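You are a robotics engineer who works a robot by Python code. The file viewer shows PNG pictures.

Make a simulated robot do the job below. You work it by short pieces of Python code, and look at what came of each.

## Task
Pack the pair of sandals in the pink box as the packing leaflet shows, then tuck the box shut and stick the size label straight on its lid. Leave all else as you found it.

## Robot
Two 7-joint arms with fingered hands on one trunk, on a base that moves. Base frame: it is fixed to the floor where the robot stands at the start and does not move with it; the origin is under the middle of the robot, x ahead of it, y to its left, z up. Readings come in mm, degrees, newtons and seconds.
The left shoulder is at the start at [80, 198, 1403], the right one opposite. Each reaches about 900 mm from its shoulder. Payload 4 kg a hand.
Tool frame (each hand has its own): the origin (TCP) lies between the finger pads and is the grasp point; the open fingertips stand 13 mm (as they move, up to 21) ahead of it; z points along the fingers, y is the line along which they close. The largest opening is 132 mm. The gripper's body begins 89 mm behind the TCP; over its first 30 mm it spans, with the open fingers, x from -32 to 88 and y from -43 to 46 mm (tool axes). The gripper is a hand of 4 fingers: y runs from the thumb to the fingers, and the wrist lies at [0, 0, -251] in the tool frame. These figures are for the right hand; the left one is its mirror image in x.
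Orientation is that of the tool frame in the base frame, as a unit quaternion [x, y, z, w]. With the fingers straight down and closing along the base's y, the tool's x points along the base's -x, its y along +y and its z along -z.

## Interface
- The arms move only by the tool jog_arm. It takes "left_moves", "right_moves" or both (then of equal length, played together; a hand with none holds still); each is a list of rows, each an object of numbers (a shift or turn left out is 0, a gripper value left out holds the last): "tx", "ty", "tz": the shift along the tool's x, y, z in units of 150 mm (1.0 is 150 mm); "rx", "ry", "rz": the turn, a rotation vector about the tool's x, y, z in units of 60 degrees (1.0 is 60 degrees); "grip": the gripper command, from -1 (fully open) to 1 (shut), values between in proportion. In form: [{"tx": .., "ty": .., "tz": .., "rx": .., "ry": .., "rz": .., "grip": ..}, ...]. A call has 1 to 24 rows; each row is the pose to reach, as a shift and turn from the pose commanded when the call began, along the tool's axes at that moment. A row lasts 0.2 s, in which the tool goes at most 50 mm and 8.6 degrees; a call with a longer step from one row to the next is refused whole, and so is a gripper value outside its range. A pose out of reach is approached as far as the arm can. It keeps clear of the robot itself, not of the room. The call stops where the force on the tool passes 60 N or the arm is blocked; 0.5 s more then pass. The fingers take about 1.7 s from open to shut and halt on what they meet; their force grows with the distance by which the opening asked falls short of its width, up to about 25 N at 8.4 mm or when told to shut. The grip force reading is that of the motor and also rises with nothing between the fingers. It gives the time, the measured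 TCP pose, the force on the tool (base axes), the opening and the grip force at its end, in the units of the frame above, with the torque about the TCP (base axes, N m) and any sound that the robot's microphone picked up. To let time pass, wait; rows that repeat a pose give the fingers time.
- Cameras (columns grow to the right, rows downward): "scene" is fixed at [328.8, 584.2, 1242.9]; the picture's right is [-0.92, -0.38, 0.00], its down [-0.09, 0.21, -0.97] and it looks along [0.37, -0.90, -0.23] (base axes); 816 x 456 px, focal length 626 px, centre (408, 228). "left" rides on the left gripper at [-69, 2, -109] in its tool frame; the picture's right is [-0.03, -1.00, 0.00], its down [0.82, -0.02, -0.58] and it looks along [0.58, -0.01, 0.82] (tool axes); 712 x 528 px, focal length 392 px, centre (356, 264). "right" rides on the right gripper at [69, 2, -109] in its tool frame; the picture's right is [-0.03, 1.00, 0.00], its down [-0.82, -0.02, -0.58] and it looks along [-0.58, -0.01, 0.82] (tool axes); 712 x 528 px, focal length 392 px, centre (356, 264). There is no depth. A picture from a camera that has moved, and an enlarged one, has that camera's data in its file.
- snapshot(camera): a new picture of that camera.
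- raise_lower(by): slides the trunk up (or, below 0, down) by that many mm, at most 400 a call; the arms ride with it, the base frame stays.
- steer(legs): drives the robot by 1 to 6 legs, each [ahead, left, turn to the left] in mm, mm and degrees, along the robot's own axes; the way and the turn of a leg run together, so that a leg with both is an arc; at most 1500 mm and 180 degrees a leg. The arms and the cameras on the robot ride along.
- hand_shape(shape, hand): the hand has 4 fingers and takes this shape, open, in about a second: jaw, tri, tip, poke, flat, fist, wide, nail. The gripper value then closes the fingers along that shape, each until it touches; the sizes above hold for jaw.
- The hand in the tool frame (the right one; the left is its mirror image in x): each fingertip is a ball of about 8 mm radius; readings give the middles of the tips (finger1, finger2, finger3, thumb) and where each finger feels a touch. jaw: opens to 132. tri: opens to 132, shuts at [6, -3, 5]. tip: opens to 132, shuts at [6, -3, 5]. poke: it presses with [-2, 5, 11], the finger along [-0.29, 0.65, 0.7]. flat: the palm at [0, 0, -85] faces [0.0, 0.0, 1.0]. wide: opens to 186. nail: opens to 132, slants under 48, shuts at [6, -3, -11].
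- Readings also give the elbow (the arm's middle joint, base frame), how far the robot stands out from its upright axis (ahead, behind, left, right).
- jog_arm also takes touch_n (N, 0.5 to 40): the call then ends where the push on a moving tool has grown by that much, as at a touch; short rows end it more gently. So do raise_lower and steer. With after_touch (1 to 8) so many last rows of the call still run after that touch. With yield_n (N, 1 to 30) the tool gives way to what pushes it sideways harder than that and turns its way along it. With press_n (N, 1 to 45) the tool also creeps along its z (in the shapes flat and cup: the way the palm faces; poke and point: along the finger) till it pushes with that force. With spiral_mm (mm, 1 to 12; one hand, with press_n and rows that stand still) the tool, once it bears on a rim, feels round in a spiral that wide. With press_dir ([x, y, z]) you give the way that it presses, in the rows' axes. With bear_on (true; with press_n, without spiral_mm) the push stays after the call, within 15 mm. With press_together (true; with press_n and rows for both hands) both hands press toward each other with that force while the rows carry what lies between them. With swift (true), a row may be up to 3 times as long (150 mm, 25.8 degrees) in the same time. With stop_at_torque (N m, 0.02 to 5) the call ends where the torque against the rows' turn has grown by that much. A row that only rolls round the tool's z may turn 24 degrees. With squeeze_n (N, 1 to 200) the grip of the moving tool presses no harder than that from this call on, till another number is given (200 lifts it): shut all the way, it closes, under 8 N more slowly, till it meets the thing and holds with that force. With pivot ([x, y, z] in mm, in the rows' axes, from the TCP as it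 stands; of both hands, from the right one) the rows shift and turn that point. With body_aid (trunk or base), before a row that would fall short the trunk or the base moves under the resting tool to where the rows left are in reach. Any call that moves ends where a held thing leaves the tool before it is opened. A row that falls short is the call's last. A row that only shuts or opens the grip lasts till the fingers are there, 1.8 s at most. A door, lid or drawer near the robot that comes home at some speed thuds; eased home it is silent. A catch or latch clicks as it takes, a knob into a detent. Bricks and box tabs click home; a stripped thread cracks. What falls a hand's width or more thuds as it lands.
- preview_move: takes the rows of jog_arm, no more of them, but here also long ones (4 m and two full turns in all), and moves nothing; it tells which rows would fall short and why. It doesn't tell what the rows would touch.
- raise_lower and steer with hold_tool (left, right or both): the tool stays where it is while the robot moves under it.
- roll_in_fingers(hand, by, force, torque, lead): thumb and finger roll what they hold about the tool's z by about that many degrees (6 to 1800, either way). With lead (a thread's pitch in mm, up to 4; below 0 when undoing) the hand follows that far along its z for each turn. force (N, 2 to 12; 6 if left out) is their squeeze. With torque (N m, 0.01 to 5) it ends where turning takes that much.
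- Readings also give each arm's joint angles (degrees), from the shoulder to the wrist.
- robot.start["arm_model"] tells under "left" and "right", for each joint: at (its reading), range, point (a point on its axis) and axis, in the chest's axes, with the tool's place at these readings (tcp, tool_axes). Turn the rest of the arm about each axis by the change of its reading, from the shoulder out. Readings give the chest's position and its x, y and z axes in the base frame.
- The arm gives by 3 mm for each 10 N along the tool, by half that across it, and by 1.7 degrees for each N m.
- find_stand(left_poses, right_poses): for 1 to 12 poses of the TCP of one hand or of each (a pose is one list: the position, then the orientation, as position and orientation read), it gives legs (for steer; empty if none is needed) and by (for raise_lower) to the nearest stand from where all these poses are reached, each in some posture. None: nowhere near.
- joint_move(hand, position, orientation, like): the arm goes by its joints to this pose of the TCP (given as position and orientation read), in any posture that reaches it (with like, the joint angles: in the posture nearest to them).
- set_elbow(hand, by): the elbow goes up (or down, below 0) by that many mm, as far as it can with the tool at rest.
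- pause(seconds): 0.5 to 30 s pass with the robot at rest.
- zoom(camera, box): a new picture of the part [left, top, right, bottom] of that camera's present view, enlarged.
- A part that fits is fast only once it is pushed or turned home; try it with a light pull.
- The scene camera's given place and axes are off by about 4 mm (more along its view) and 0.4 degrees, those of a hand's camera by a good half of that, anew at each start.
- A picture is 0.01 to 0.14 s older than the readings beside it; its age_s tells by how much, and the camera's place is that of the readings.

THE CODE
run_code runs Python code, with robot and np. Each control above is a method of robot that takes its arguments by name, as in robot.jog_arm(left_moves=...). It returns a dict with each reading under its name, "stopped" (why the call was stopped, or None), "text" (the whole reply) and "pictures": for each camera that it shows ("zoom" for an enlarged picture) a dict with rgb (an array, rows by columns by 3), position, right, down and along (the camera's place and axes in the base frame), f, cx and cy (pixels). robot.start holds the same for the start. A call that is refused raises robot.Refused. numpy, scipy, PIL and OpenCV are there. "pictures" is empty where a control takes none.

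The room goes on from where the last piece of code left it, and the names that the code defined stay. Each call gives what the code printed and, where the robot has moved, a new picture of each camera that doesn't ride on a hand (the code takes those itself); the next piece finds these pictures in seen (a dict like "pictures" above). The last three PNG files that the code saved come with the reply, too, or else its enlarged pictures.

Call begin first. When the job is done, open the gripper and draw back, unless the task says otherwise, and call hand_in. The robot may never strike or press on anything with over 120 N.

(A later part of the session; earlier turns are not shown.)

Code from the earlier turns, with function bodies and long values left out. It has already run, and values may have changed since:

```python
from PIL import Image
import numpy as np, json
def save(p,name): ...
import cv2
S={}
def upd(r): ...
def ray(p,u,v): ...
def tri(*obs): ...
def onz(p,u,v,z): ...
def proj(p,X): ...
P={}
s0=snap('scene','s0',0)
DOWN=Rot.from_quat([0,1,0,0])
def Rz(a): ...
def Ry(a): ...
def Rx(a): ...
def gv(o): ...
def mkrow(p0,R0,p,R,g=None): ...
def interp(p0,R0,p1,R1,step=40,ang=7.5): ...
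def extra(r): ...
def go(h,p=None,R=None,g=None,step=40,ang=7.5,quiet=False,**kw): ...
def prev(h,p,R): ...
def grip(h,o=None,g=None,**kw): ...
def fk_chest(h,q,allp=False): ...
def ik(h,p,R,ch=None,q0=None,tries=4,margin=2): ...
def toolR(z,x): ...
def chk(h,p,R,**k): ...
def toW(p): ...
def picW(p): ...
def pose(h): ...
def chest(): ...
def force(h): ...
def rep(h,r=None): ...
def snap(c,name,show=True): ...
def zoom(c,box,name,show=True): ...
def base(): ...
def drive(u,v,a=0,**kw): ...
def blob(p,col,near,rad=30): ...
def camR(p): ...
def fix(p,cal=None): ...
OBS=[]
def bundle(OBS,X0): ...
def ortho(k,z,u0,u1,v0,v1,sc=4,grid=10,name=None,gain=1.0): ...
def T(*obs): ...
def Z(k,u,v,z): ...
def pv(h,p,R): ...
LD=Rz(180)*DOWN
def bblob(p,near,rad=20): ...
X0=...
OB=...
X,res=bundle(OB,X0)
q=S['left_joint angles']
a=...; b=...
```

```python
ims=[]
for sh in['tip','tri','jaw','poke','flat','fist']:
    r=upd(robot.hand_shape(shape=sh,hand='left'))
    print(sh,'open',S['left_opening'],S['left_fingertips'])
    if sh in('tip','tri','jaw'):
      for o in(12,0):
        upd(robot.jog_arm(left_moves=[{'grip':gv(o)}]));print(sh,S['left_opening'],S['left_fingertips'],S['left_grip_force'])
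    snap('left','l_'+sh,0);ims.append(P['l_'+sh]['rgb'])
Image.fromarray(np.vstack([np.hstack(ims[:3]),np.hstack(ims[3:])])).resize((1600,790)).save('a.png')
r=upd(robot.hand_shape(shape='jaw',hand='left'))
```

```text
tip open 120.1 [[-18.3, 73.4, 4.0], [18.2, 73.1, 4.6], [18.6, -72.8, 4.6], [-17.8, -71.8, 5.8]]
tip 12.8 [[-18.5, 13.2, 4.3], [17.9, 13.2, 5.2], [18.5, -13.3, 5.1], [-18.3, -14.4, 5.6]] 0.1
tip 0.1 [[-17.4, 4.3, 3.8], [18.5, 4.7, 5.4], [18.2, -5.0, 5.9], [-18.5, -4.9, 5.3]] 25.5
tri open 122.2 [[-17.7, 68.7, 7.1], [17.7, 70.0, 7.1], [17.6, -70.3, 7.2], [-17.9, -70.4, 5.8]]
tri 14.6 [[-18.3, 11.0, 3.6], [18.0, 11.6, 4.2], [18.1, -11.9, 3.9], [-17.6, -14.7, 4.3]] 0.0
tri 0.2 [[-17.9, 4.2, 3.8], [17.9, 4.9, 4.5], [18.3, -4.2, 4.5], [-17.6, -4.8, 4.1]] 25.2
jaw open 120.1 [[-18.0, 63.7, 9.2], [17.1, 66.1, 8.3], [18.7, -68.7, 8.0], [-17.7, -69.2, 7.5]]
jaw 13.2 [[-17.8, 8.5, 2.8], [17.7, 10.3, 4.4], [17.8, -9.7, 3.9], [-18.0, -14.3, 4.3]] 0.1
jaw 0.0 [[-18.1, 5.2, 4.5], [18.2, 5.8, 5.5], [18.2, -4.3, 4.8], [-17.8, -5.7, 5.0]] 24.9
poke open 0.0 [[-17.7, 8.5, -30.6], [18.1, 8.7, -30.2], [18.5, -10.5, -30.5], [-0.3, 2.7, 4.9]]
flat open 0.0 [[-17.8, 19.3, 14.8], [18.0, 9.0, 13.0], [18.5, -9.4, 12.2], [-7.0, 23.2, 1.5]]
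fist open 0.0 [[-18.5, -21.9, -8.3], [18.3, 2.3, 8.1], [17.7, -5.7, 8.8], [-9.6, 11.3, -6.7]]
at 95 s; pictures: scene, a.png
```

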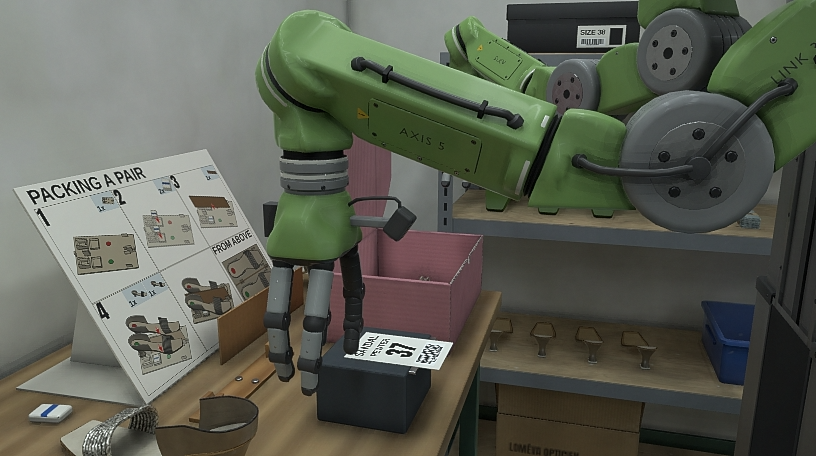

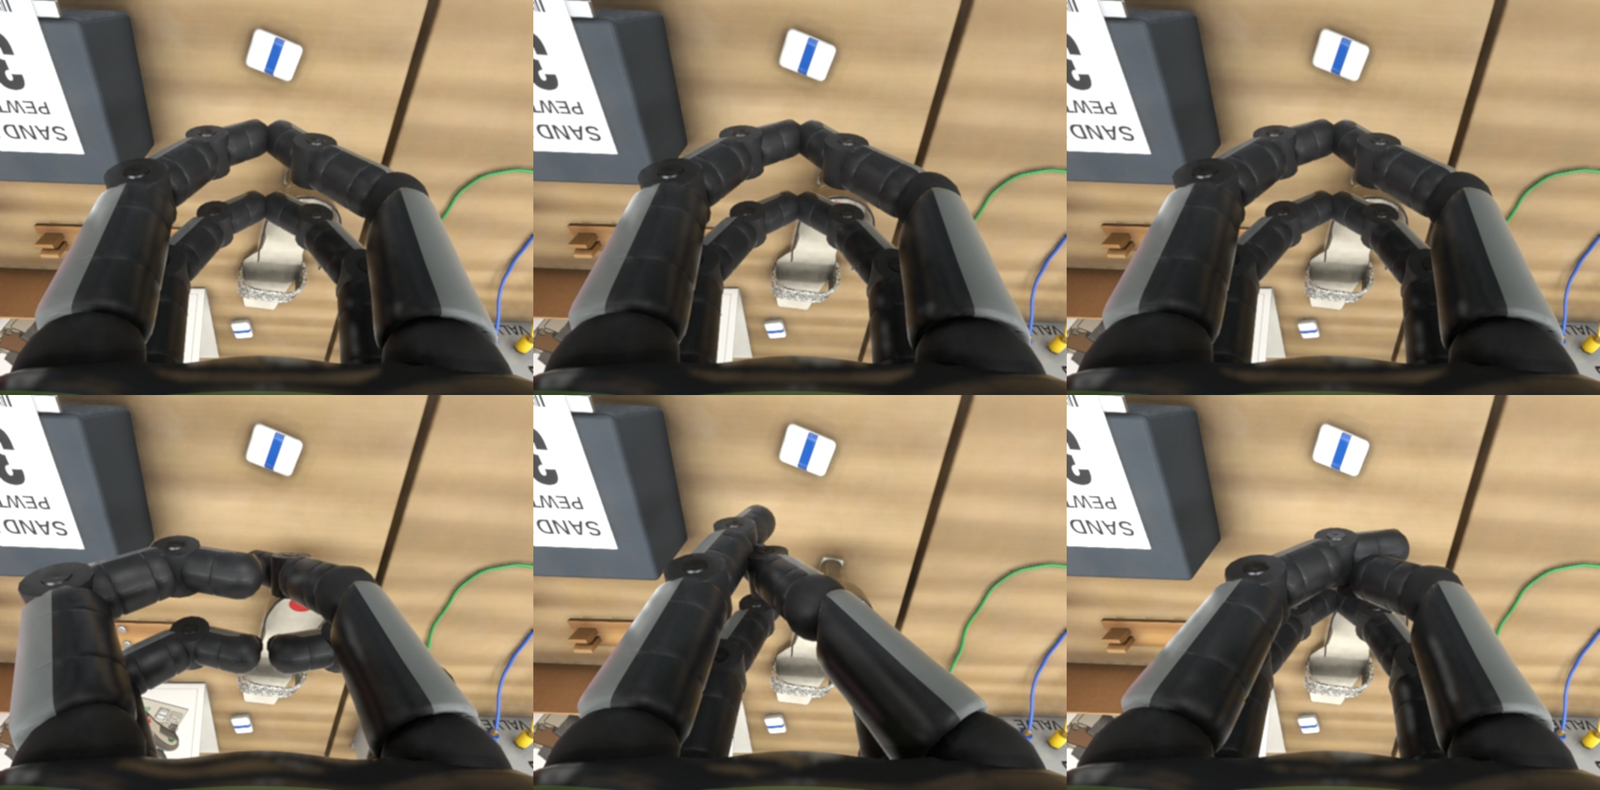

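```python
Rg=Rz(-107)*LD
sa=np.array([590.5,42,850.])
tcp=sa-Rg.apply([10,0,0])
go('left',[tcp[0],tcp[1],960],Rg,g=gv(50),quiet=True)
go('left',[tcp[0],tcp[1],905],Rg)
snap('left','l10')
ortho('l10',857,550,640,0,90,sc=6,name='o1');print(S['left_fingertips'])
```

```text
> left joints allow a turn about the tool's z of: [120.0, -240.0]
   > stops so far: 2
left pos [591.4  52.6 903.9] z [0.002, 0.004, -1.0] y [-0.956, 0.292, -0.001] F [0.3 0.6 0.3] M [0.0, 0.01, 0.0] open 49.9 gf 0.0 stop None
[[-18.2, 33.0, 4.9], [17.9, 32.8, 5.1], [18.5, -32.8, 4.6], [-17.6, -33.2, 5.1]]
at 100 s; pictures: scene, l10.png, o1.png
```

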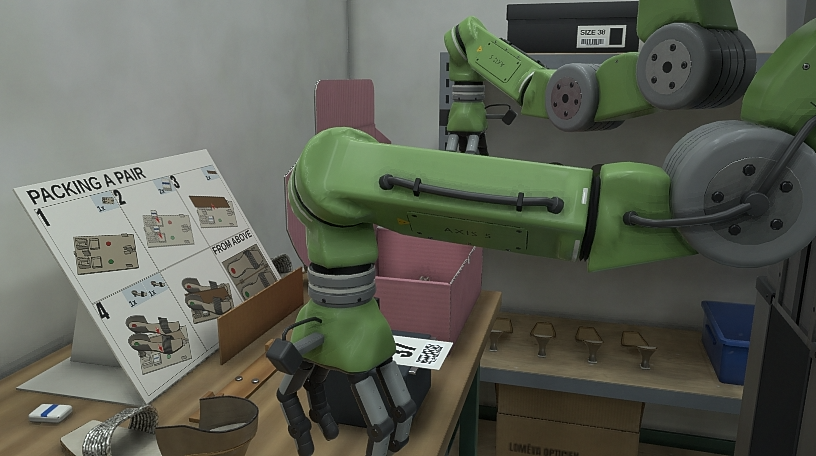

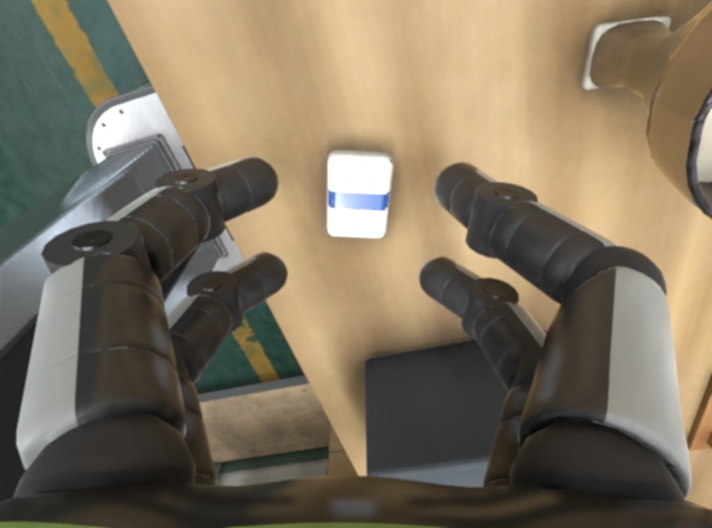

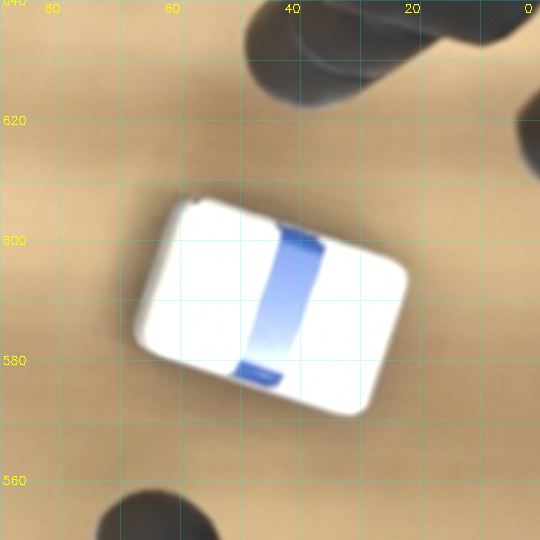

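```python
p,R=pose('left')
go('left',[591.5,53,875],Rg,g=gv(42),quiet=True)
r=go('left',[591.5,53,853],Rg,step=2,touch_n=2.5)
print(S['left_fingertips'])
print([l for l in r['text'].split('\n') if 'touch' in l])
```

```text
> left_touch: [-, [19.5, 29.4, 14.0], -, -]
   > left joints allow a turn about the tool's z of: [120.0, -230.0]
   > stops so far: 2
   > stopped in row 8 (left hand): the force on the tool changed by as much as was asked; the commanded pose now lies on the row's line, as far along as the tool got
left pos [591.5  50.7 864.5] z [0.002, 0.001, -1.0] y [-0.956, 0.292, -0.001] F [-0.9  0.2  1.4] M [0.01, 0.08, 0.01] open 42.7 gf 0.1 stop stopped in row 8 (left hand): the force on the tool changed by as much as was asked; the commanded pose now lies on the row's line, as far along as the tool got
[[-17.9, 29.1, 5.1], [18.4, 29.3, 5.3], [17.5, -28.9, 4.6], [-17.7, -29.6, 5.6]]
['left_touch: [-, [19.5, 29.4, 14.0], -, -]']
at 102 s; pictures: scene
```

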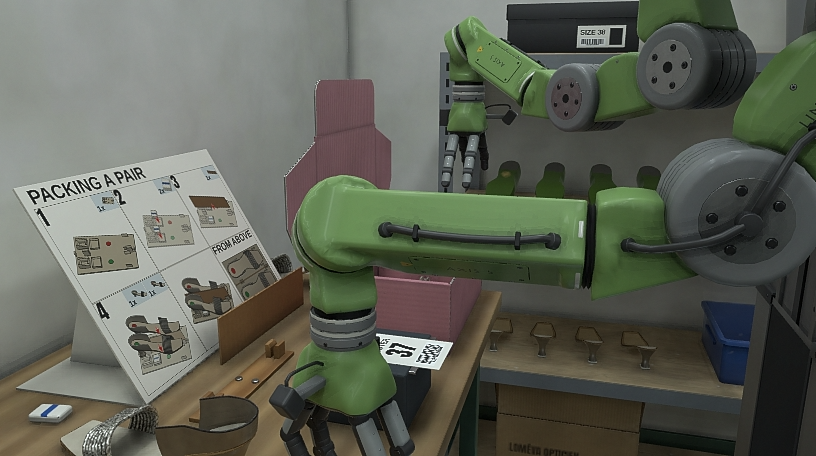

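```python
def rel(h,d=(0,0,0),rot=None,g=None,step=40,ang=7.5,quiet=False,**kw):
    p,R=pose(h)
    return go(h,p+np.array(d,float),R if rot is None else rot*R,g=g,step=step,ang=ang,quiet=quiet,**kw)
_skip=('stops so far','left joints allow','right joints allow','left_mean','right_mean')
def extra(r):
    for l in r['text'].split('\n'):
        k=l.split(':')[0]
        if k in robot.start or l.startswith('at ') or l.startswith(_skip): continue
        print('   >',l)
rel('left',(0,0,0.6),quiet=True)
grip('left',19,squeeze_n=8);print(S['left_fingertips'])
rel('left',(0,0,40),step=8)
snap('left','l11');print(S['left_fingertips'])
```

```text
> left_touch: [[-14.2, 10.3, 3.1], [18.6, 13.2, 4.9], [17.7, -15.1, 4.9], [-11.8, -11.9, 4.5]]
left pos [592.7  49.4 864.7] z [0.003, -0.001, -1.0] y [-0.956, 0.292, -0.003] F [-0.7  0.4  0.8] M [-0.0, -0.01, -0.03] open 22.7 gf 7.7 stop None
[[-18.2, 14.1, 3.0], [17.7, 18.8, 4.4], [17.8, -20.7, 4.2], [-19.1, -13.5, 2.6]]
   > left_touch: [[-14.1, 9.3, 2.6], [19.2, 13.0, 4.9], [17.6, -15.2, 5.1], [-12.2, -12.6, 4.0]]
left pos [592.9  50.8 905.2] z [-0.003, 0.001, -1.0] y [-0.957, 0.291, 0.003] F [-0.3 -0.9  0. ] M [-0.0, -0.03, -0.01] open 23.3 gf 8.6 stop None
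[[-18.2, 14.1, 3.0], [17.7, 18.8, 4.4], [17.8, -20.7, 4.2], [-19.1, -12.8, 1.8]]
at 106 s; pictures: scene, l11.png
```

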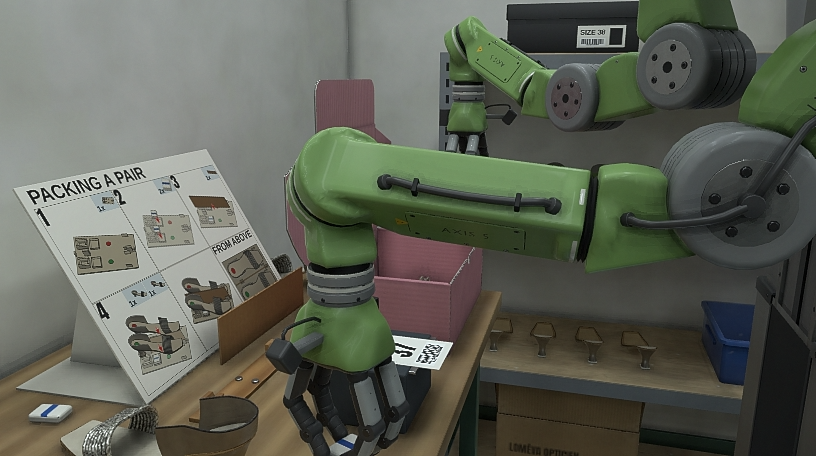

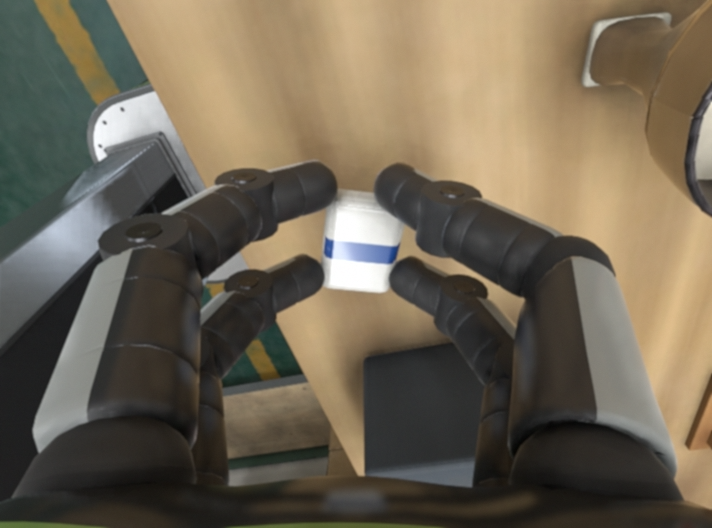

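```python
def toolpt(k,u,v,axis,val):
    p=fix(P[k]);o,d=ray(p,u,v);t,R=P[k]['pose'];o=R.inv().apply(o-t);d=R.inv().apply(d)
    return o+d*(val-o[axis])/d[axis]
print([toolpt('l11',u,v,2,4.5) for u,v in[(361,250),(326,246),(397,254),(356,291)]])
go('left',[600,40,1005],Rg,quiet=True)
print(pv('left',[620,-373,1005],DOWN))
go('left',[620,-373,1005],DOWN,step=30,quiet=True)
go('left',[617,-373,930],DOWN,step=20)
snap('left','l12')
ortho('l12',855,570,680,-420,-290,sc=6,name='o1');print(S['left_fingertips'])
```

```text
[array([ 5.3, -0.9,  4.5]), array([ 4. , 11.2,  4.5]), array([  6.5, -13.5,   4.5]), array([23.7,  0.3,  4.5])]
every row is in reach
   > left_touch: [[-15.2, 8.6, 3.0], [19.3, 13.0, 5.0], [17.4, -15.5, 4.8], [-12.0, -12.1, 3.8]]
left pos [ 616.8 -373.6  929.2] z [0.005, -0.01, -1.0] y [-0.003, 1.0, -0.01] F [-0.1 -0.8 -0.7] M [0.02, 0.02, 0.02] open 23.3 gf 8.1 stop None
[[-18.5, 13.2, 3.3], [17.7, 18.8, 4.4], [17.8, -20.7, 4.2], [-19.1, -12.8, 1.8]]
at 112 s; pictures: scene, l12.png, o1.png
```

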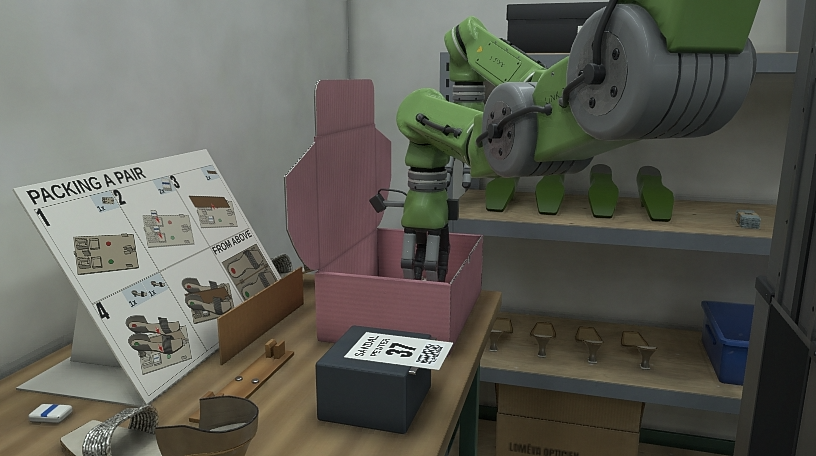

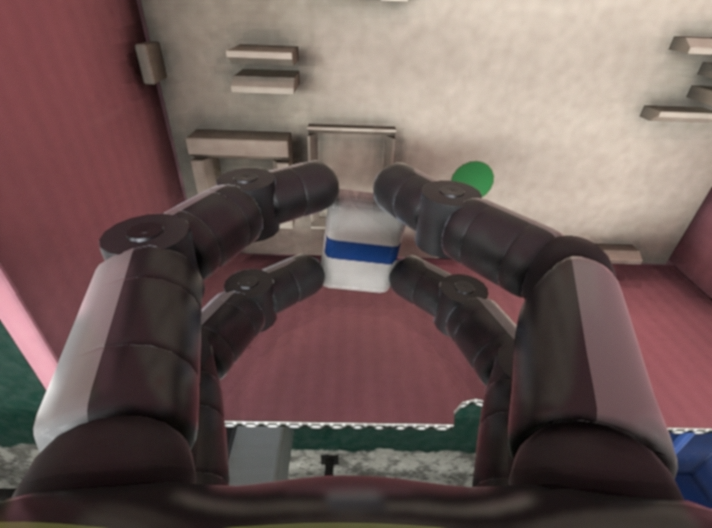

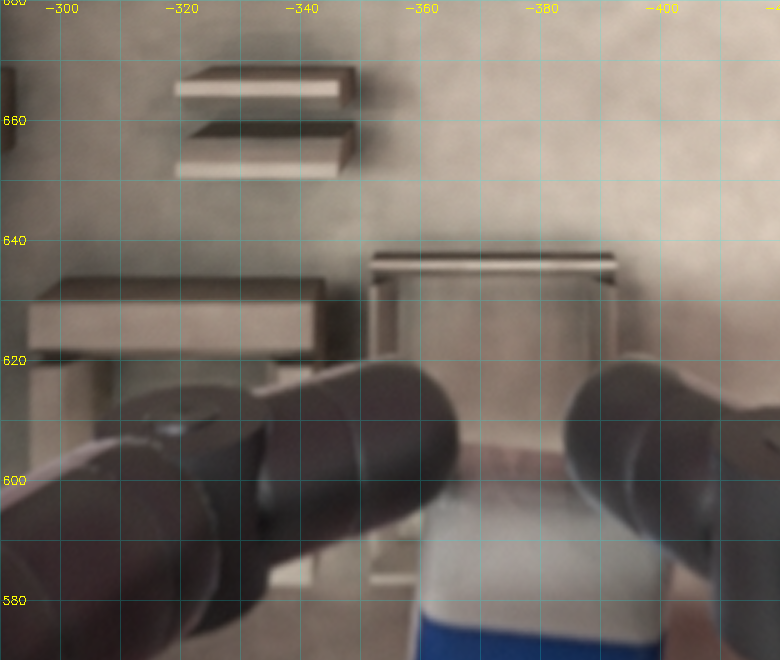

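```python
Rp=Rz(4.5)*DOWN
go('left',[616.3,-371.2,888],Rp,step=12)
snap('left','l13')
ortho('l13',855,570,680,-420,-290,sc=6,name='o1')
t,R=pose('left');print(t+R.apply([5.3,-0.9,4.5]))
```

```text
> left_touch: [[-14.7, 9.2, 3.2], [18.9, 13.1, 5.3], [17.9, -16.0, 4.9], [-11.4, -11.9, 3.0]]
left pos [ 618.4 -372.2  886.7] z [-0.002, -0.002, -1.0] y [-0.079, 0.997, -0.002] F [ 0.4  0.2 -0.5] M [0.01, 0.02, 0.0] open 23.3 gf 8.5 stop None
[ 613.2 -373.5  882.2]
at 113 s; pictures: scene, l13.png, o1.png
```

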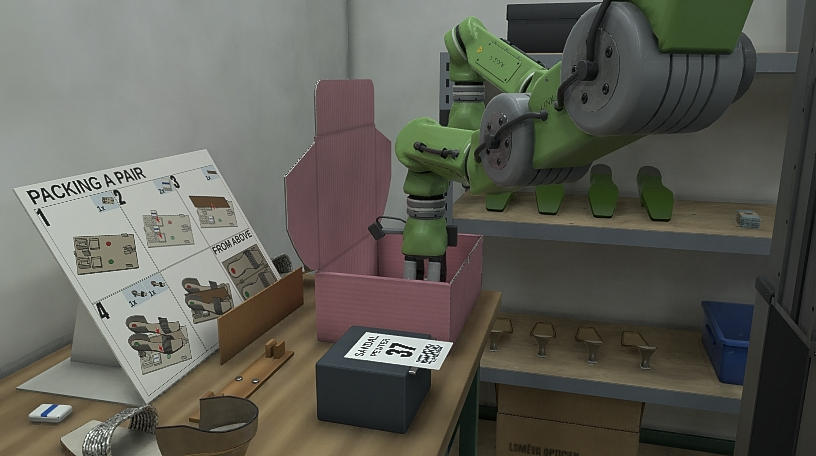

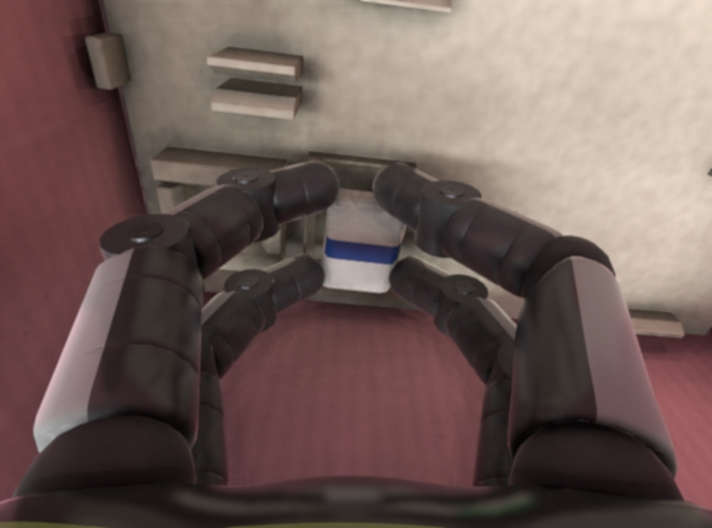

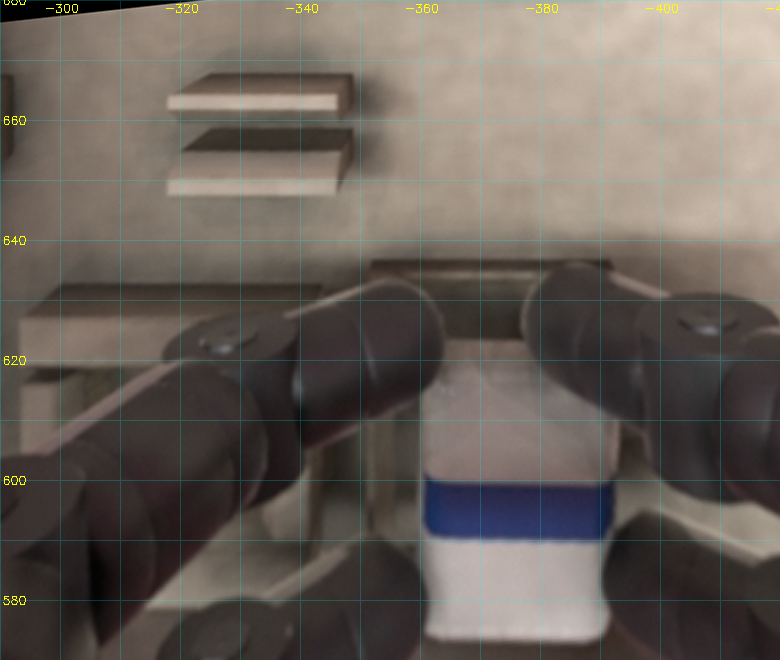

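```python
rel('left',(-2.3,1.3,-3),quiet=True)
r=rel('left',(0,0,-16),step=1.5,touch_n=2)
snap('left','l14')
```

```text
> left_touch: [[-14.7, 8.3, 2.9], [19.3, 13.5, 4.7], [18.8, -15.9, 5.3], [-12.1, -12.3, 3.9]]
   > stopped in row 7 (left hand): the force on the tool changed by as much as was asked; the commanded pose now lies on the row's line, as far along as the tool got
left pos [ 616.  -369.3  876.1] z [-0.002, -0.002, -1.0] y [-0.079, 0.997, -0.002] F [-0.2 -0.6  0.3] M [0.03, 0.01, -0.04] open 23.2 gf 7.3 stop stopped in row 7 (left hand): the force on the tool changed by as much as was asked; the commanded pose now lies on the row's line, as far along as the tool got
at 116 s; pictures: scene, l14.png
```

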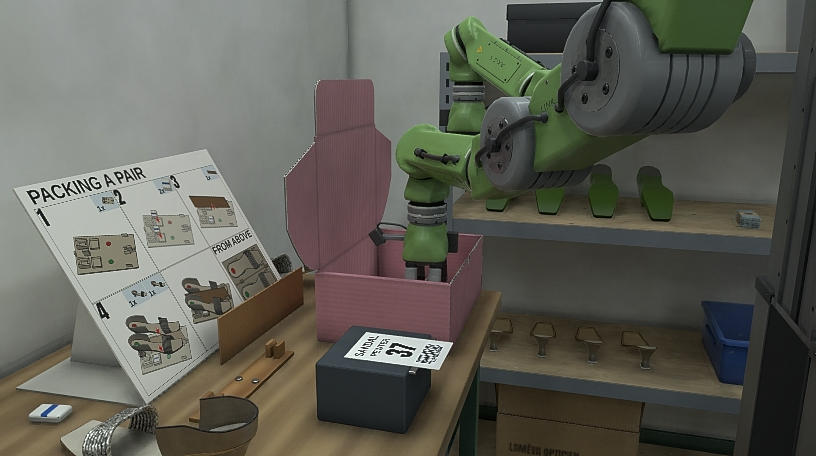

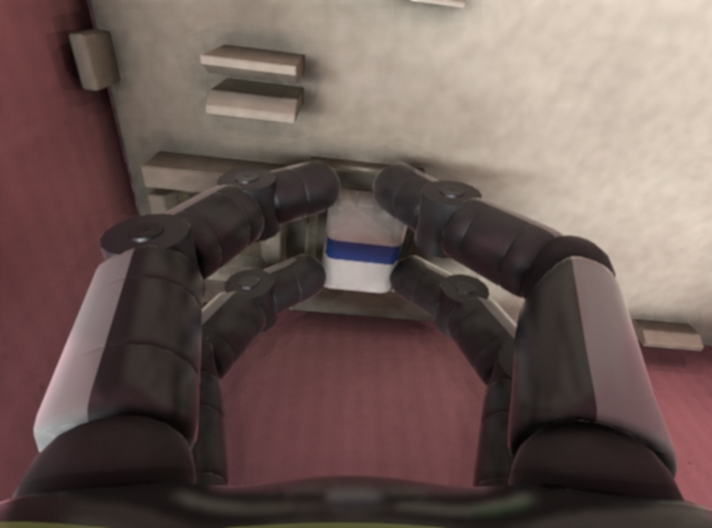

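```python
rel('left',(0,-0.7,0.5),quiet=True)
grip('left',33)
rel('left',(0,0,50),step=10,quiet=True)
grip('left',70)
snap('left','l15')
```

```text
> left_touch: [[-18.9, 31.7, 6.7], -, -, -]
left pos [ 616.2 -370.7  877.4] z [-0.0, -0.002, -1.0] y [-0.079, 0.997, -0.002] F [ 0.5 -1.2  1.3] M [0.05, -0.04, -0.06] open 34.5 gf 0.1 stop None
left pos [ 615.2 -369.6  928. ] z [-0.002, -0.002, -1.0] y [-0.079, 0.997, -0.002] F [0.6 0.1 0.3] M [-0.01, 0.0, -0.02] open 69.2 gf 0.0 stop None
at 120 s; pictures: scene, l15.png
```

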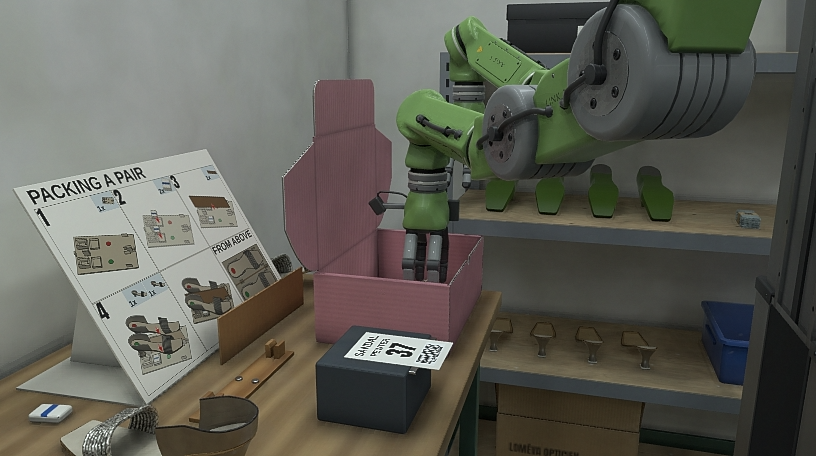

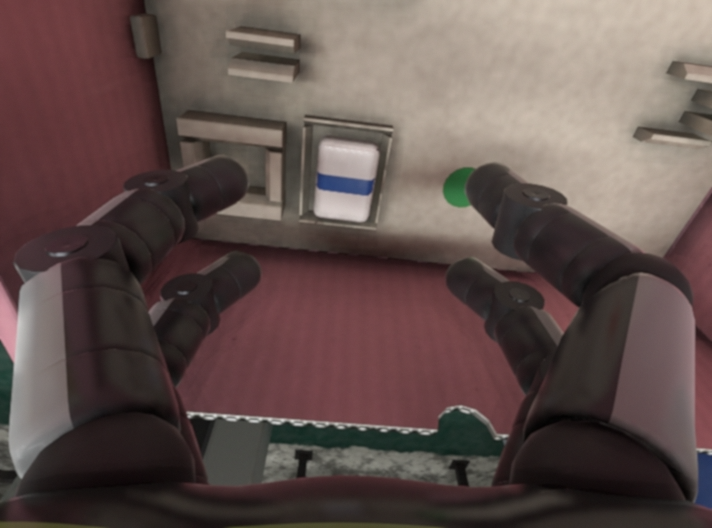

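```python
grip('left',50)
rel('left',(0,0,85),quiet=True)
go('left',[620,40,1020],Rz(-90)*LD,quiet=True)
go('left',[780,70,1040],Rz(-20)*LD,g=-1,quiet=True)
go('left',[880,80,1030],Rz(-20)*Ry(-5)*LD)
snap('left','l16')
c,C=chest()
for du in(0,30):
  for dz in(0,-100,-200):
    print(du,dz,end=' ');chk('left',[980,34,864],Rz(-90)*LD,ch=(c+[du,0,dz],C),tries=1)
```

```text
left pos [ 615.1 -369.6  928. ] z [-0.002, -0.002, -1.0] y [-0.079, 0.997, -0.002] F [-0.5  0.7 -0.1] M [-0.0, -0.03, -0.01] open 48.4 gf 0.0 stop None
left pos [ 880.1   81.4 1031.9] z [0.08, -0.027, -0.996] y [-0.341, -0.94, -0.002] F [-0.3  0.2  0.7] M [-0.01, 0.02, 0.0] open 130.9 gf 0.1 stop None
0 0 left [980  34 864] err 55.5 [ -1.2  63.3 -12.1  18.8 161.1  69.  -17.7]
0 -100 left [980  34 864] err 29.4 [ -1.2  72.  -12.1  18.8 155.   86.  -23.7]
0 -200 left [980  34 864] err 14.3 [ -1.2  80.9 -12.1  18.8 148.5 101.7 -30.3]
30 0 left [980  34 864] err 36.7 [ -1.2  62.9 -12.1  18.8 159.7  73.  -19. ]
30 -100 left [980  34 864] err 10.8 [ -1.2  71.8 -12.1  18.8 153.1  90.8 -25.6]
30 -200 left [980  34 864] err 0.0 [ -1.2  66.5   5.8  20.7 142.6 113.7 -36.1]
at 129 s; pictures: scene, l16.png
```

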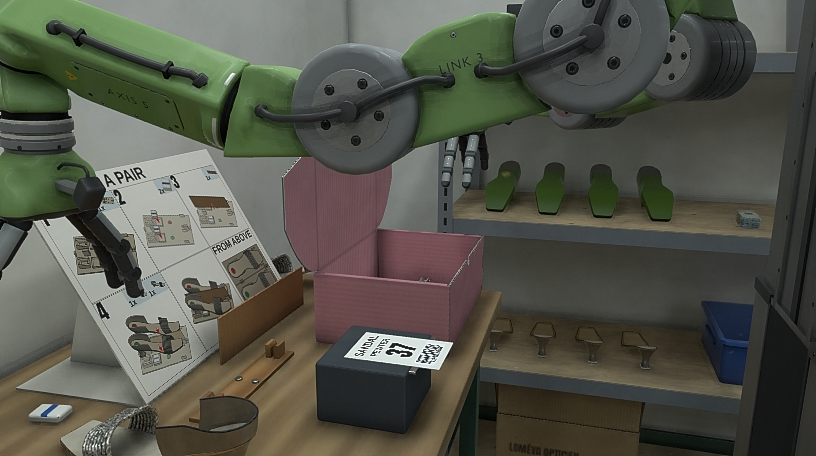

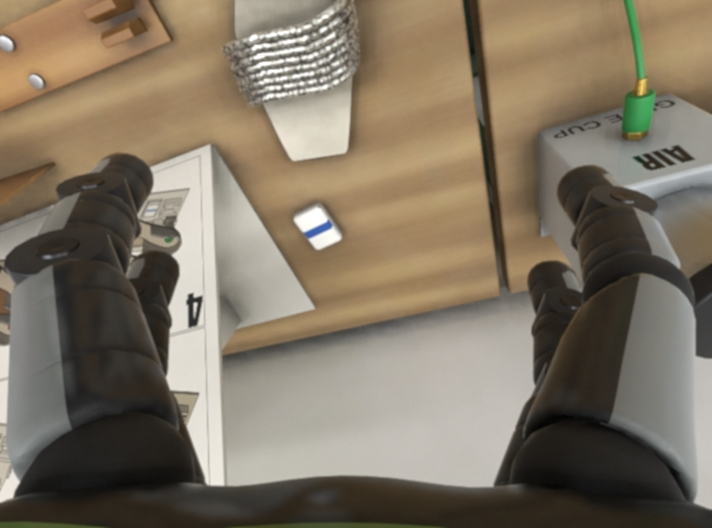

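```python
ortho('l16',857,860,1080,-70,150,sc=4,name='o1')
print(T(('l16',211,145),('l8',246,331),('lc4',244,381),('lc0',274,383)))
print(T(('r4',642,263),('s0',13,187)))
print([Z('l16',u,v,853) for u,v in[(315,308),(211,145)]])
print(S['left_elbow'],S['left_joint angles'],S['stands out'])
```

```text
(array([887.2, -40. , 849.2]), [1.1, 1.0, 1.9, 1.8])
(array([1036.7,  -32.9, 1115.3]), [0.9, 0.9])
[array([1074.9,  -31.9,  853. ]), array([886.4, -39.4, 853. ])]
[546.3, 132.5, 1220.7] [4.3, 27.4, 33.7, 47.3, 134.4, 130.9, 18.8] [698.0, 275.0, 318.0, 586.0]
at 129 s; pictures: o1.png
```

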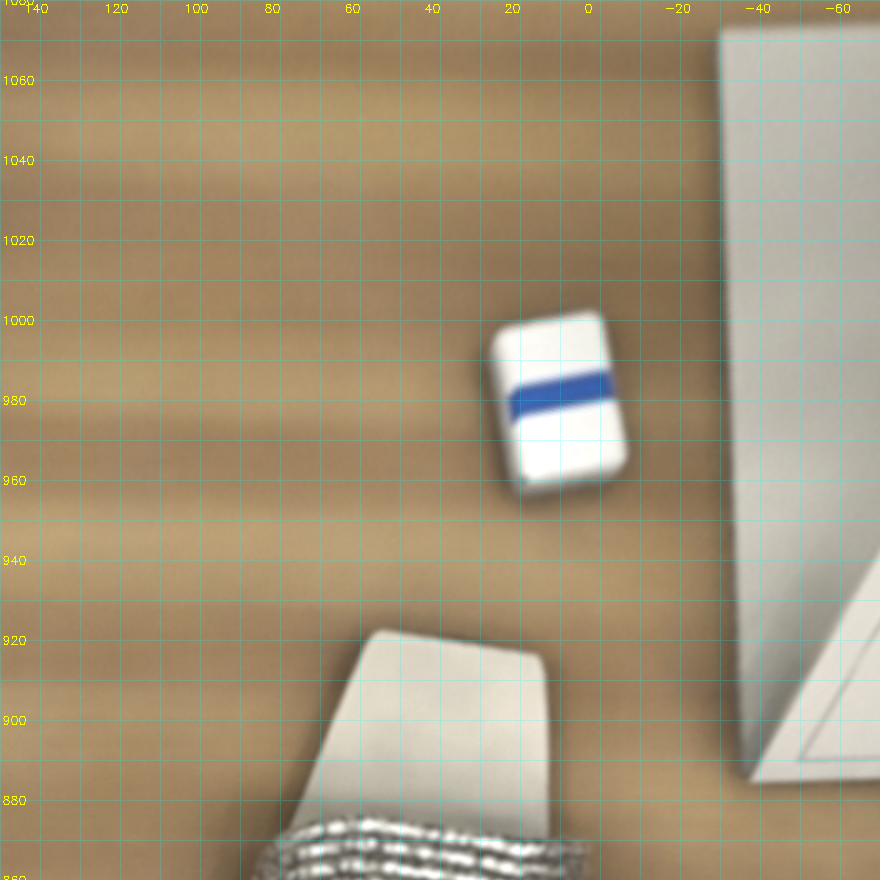

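```python
def onax(k,u,v,ax,val):
    o,d=ray(fix(P[k]),u,v);return o+d*(val-o[ax])/d[ax]
for nm,u,v in[('blk top',276,66),('blk bot',279,130),('ring l',310,20),('ring r',444,20),('body l',282,160),('cam tip',580,96),('cam low',538,141),('cable',545,57)]:
    print(nm,onax('s_jaw',u,v,1,41)-[619,41,999],onax('s_jaw',u,v,1,55)-[619,41,999])
```

```text
blk top [ 49.1   0.  132. ] [ 41.4  14.  135.1]
blk bot [ 49.3   0.  101.5] [ 41.7  14.  105.4]
ring l [ 30.7   0.  154.2] [ 23.6  14.  156.7]
ring r [-34.1   0.  157.1] [-39.4  14.  159.5]
body l [48.6  0.  87. ] [41.  14.  91.3]
cam tip [-96.    0.  126.7] [-99.6  14.  129.9]
cam low [-76.9   0.  105.2] [-81.1  14.  109.1]
cable [-80.2   0.  143. ] [-84.3  14.  145.8]
at 129 s; pictures: none, as the robot has not moved
```

```python
upd(robot.hand_shape(shape='jaw',hand='right'))
print(pv('right',[430,-680,1050],Rz(-45)*DOWN))
go('right',[430,-680,1050],Rz(-45)*DOWN,g=gv(30))
Rg=Rz(-79)*LD
go('left',[870,80,1030],Rg,g=gv(56),quiet=True)
drive(270,-150,0)
c,C=chest()
for dz in(0,-80,-160,-200):
    for p in ([930,60,1000],[978,32,950],[978,28,864]):
        print(dz,end=' ');chk('left',p,Rg,ch=(c+[0,0,dz],C),tries=1)
rep('left')
```

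```text
every row is in reach
right pos [ 429.2 -679.1 1049.8] z [-0.004, 0.002, -1.0] y [0.707, 0.707, -0.001] F [-0.3 -0.5 -0.7] M [0.0, 0.02, 0.02] open 33.0 gf 0.7 stop None
base [ 268.1 -144.9    0. ] None
0 left [ 930   60 1000] err 0.0 [  1.2  36.8  28.9  31.8 139.1 120.1 -31.1]
0 left [978  32 950] err 8.8 [ -1.4  70.6 -12.1  18.8 153.6  89.6 -13.9]
0 left [978  28 864] err 31.8 [ -1.8  63.  -12.1  18.8 159.4  74.1  -7.8]
-80 left [ 930   60 1000] err 0.0 [  1.3  36.9  40.   29.4 130.  134.6 -40.2]
-80 left [978  32 950] err 0.0 [ -1.4  62.1   7.   21.8 144.3 110.4 -23.2]
-80 left [978  28 864] err 10.2 [ -1.8  70.1 -12.1  18.8 154.   88.5 -13.1]
-160 left [ 930   60 1000] err 0.0 [  1.3  41.5  50.4  19.6 122.5 144.7 -47.7]
-160 left [978  32 950] err 0.0 [ -1.4  60.   18.9  22.4 135.5 126.1 -32.1]
-160 left [978  28 864] err 0.0 [ -1.8  63.    5.3  21.5 145.1 108.8 -22.1]
-200 left [ 930   60 1000] err 0.0 [  1.3  46.   54.   12.9 119.9 147.9 -50.3]
-200 left [978  32 950] err 0.0 [ -1.4  62.1  22.   20.8 131.6 132.2 -35.9]
-200 left [978  28 864] err 0.0 [ -1.8  59.9  13.3  22.7 140.4 117.8 -26.8]
left pos [ 907.5   77.5 1028. ] z [-0.006, 0.003, -1.0] y [-0.982, -0.189, 0.005] F [-0.2 -0.5 -0.2] M [-0.02, 0.01, 0.0] open 55.5 gf 0.1 stop None
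at 136 s; pictures: scene
```

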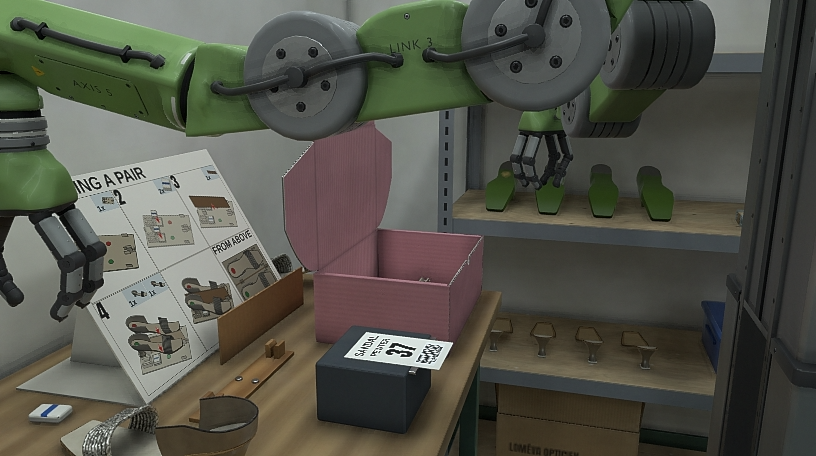

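```python
go('left',[940,50,1000],Rg,quiet=True)
r=upd(robot.raise_lower(by=-160,hold_tool='left'));extra(r);rep('left');rep('right')
go('left',[977.6,30,960],Rg,quiet=True)
go('left',[977.6,29,905],Rg,step=15,touch_n=4)
snap('left','l17');ortho('l17',858,930,1030,-40,60,sc=6,name='o1')
```

```text
> right hand out of reach, approached as far as the arm can: row 1
left pos [ 936.4   49.  1003.3] z [0.001, -0.001, -1.0] y [-0.982, -0.19, -0.001] F [ 0.2 -0.1  0.2] M [0.04, -0.0, -0.03] open 55.5 gf 0.0 stop None
right pos [ 462.  -680.9  966.5] z [-0.003, -0.001, -1.0] y [0.709, 0.706, -0.003] F [ 0.9 -0.4  0.5] M [0.01, 0.02, 0.0] open 28.9 gf 0.1 stop None
   > left hand out of reach, approached as far as the arm can: row 3 (row 3: the arm is stretched; short by 14.0 mm and 0.0 degrees)
left pos [977.3  28.6 933.2] z [0.001, -0.001, -1.0] y [-0.982, -0.19, -0.001] F [-0.4 -0.6 -0.5] M [-0.0, -0.02, 0.0] open 55.5 gf 0.0 stop None
at 146 s; pictures: scene, l17.png, o1.png
```

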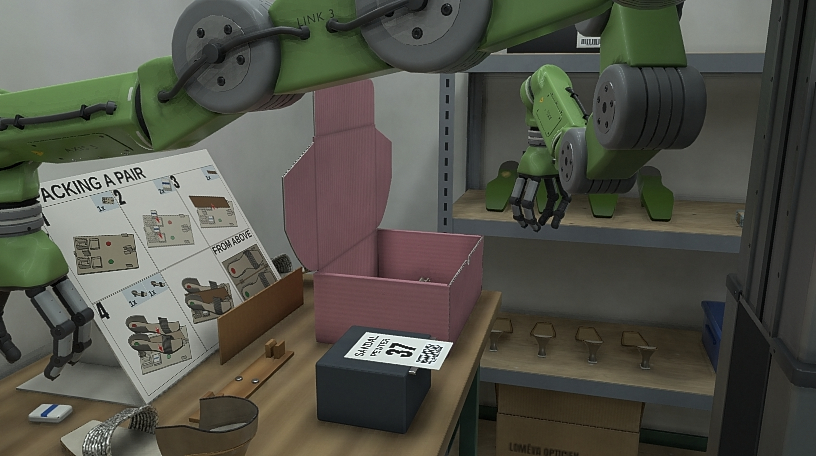

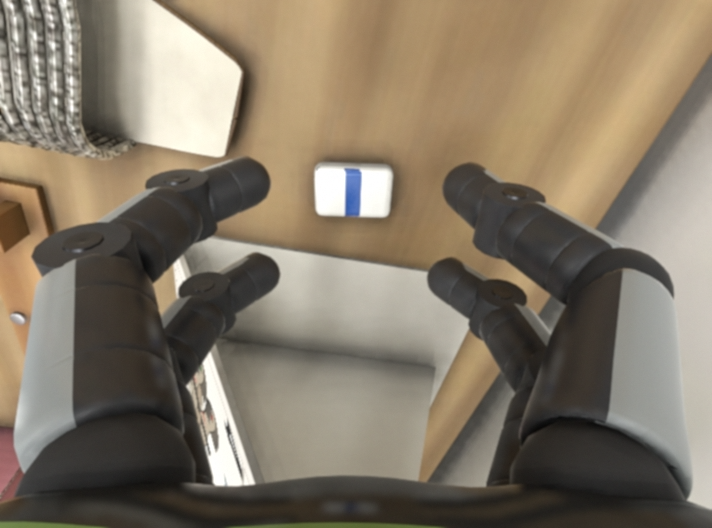

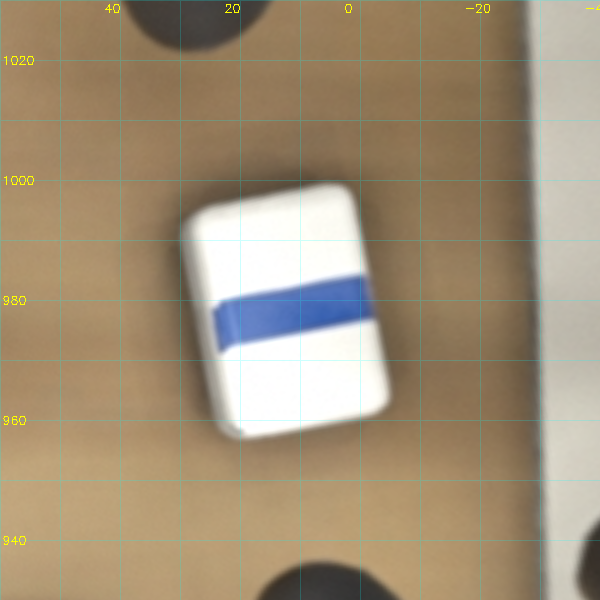

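```python
print(chest()[0],S['trunk travel left (down, up)'],S['left_joint angles'])
r=upd(robot.raise_lower(by=-45,touch_n=4));extra(r);rep('left');rep('right')
print(chest()[0],S['trunk travel left (down, up)'],S['left_joint angles'])
print(pv('left',[975.5,29,863],Rg))
```

```text
[ 271.8 -149.8 1351. ] [-762.0, 78.0] [-1.6, 71.3, -5.1, 16.1, 149.8, 98.6, -17.5]
left pos [976.4  30.  887.4] z [0.001, -0.001, -1.0] y [-0.982, -0.19, -0.001] F [-0.1  0.3  0.2] M [0.01, -0.01, -0.01] open 55.5 gf 0.1 stop None
right pos [ 462.1 -680.8  922.1] z [-0.003, -0.001, -1.0] y [0.709, 0.706, -0.003] F [ 0.4  0.3 -0.5] M [0.01, 0.02, 0.0] open 28.9 gf 0.0 stop None
[ 271.8 -150.6 1308.4] [-717.0, 123.0] [-1.6, 73.7, -10.9, 19.5, 149.8, 98.7, -17.6]
left hand would fall short: row 1 (row 1: the arm is stretched; short by 18.0 mm and 0.0 degrees; the last pose is in reach with the trunk moved by -50.0 mm; with body_aid the robot looks for a place from which the rows are in reach)
at 149 s; pictures: scene
```

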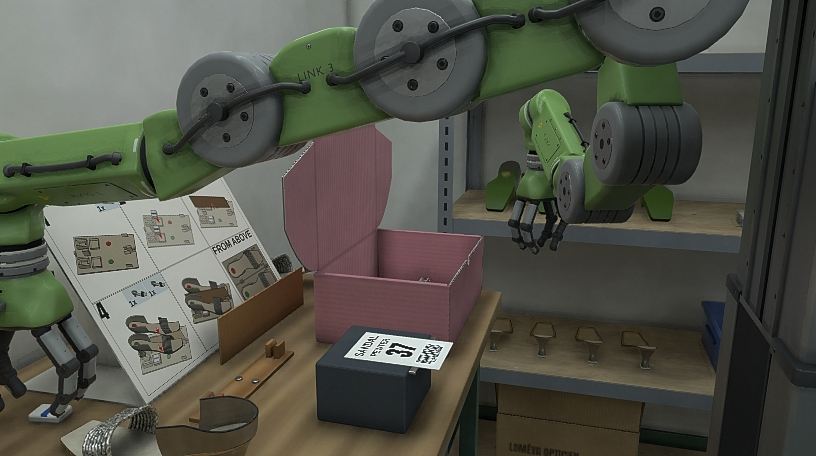

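```python
go('left',[975.5,30,950],Rg,quiet=True)
r=upd(robot.raise_lower(by=-60,touch_n=4));extra(r);rep('left');rep('right')
snap('left','l17');ortho('l17',858,930,1030,-40,60,sc=6,name='o1')
print(pv('left',[975.5,29,861],Rg))
```

```text
left pos [973.8  28.2 889.6] z [0.001, -0.001, -1.0] y [-0.982, -0.189, -0.001] F [-0.8 -0.9  0.1] M [-0.01, 0.0, -0.01] open 55.5 gf 0.0 stop None
right pos [ 462.8 -680.5  863. ] z [-0.003, -0.001, -1.0] y [0.709, 0.706, -0.003] F [0.1 0.1 0.2] M [-0.02, -0.01, -0.03] open 28.9 gf 0.0 stop None
every row is in reach
at 154 s; pictures: scene, l17.png, o1.png
```

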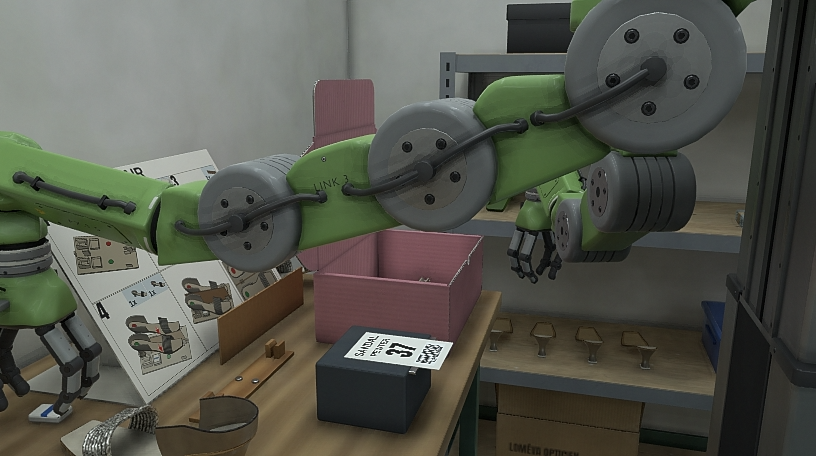

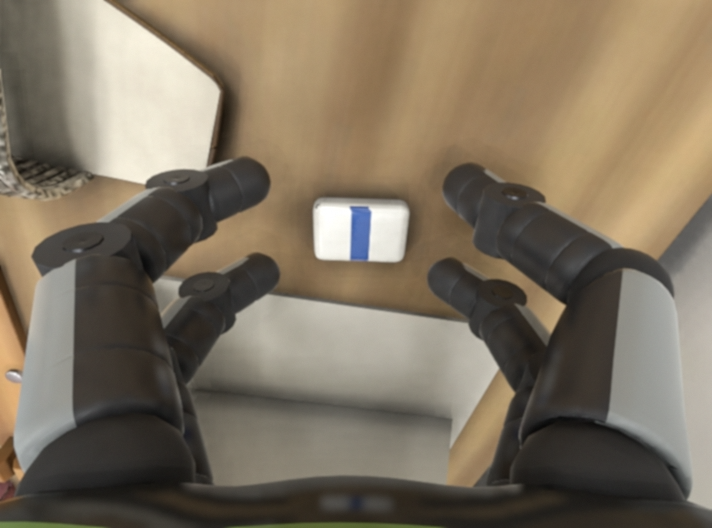

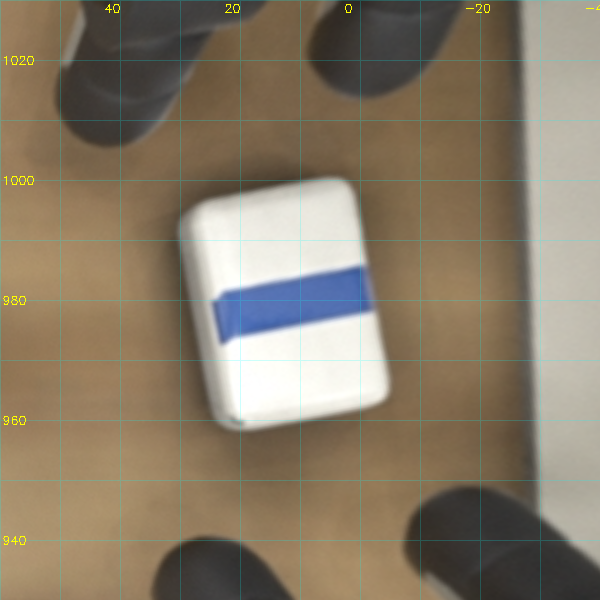

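```python
go('left',[975.9,29.2,872],Rg,quiet=True,step=10)
go('left',[975.9,29.2,858],Rg,step=1.5,touch_n=2)
rel('left',(0,0,0.6),quiet=True)
grip('left',30,squeeze_n=8);print(S['left_fingertips'])
rel('left',(0,0,40),step=8)
snap('left','l18')
```

```text
> stopped in row 8 (left hand): the force on the tool changed by as much as was asked; the commanded pose now lies on the row's line, as far along as the tool got
left pos [978.1  28.2 863.3] z [0.0, 0.0, -1.0] y [-0.982, -0.189, 0.0] F [-0.5  0.1  0.7] M [0.01, -0.01, 0.02] open 55.8 gf 0.0 stop stopped in row 8 (left hand): the force on the tool changed by as much as was asked; the commanded pose now lies on the row's line, as far along as the tool got
   > left_touch: [-, [17.2, 20.9, 5.2], [18.2, -20.1, 5.3], -]
left pos [976.2  29.1 863.9] z [-0.0, 0.003, -1.0] y [-0.982, -0.189, -0.0] F [-0.  -0.9  0.4] M [-0.03, 0.01, 0.0] open 32.6 gf 8.2 stop None
[[-17.9, 14.3, 2.2], [18.0, 26.1, 4.9], [18.4, -26.4, 5.0], [-18.4, -16.8, 1.6]]
   > left_touch: [-, [18.2, 19.5, 5.2], [17.4, -20.1, 5.8], -]
left pos [975.7  29.1 904.1] z [0.001, 0.001, -1.0] y [-0.982, -0.19, -0.002] F [ 0.4 -0.9 -0.4] M [0.0, 0.01, 0.04] open 32.1 gf 0.1 stop None
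at 160 s; pictures: scene, l18.png
```

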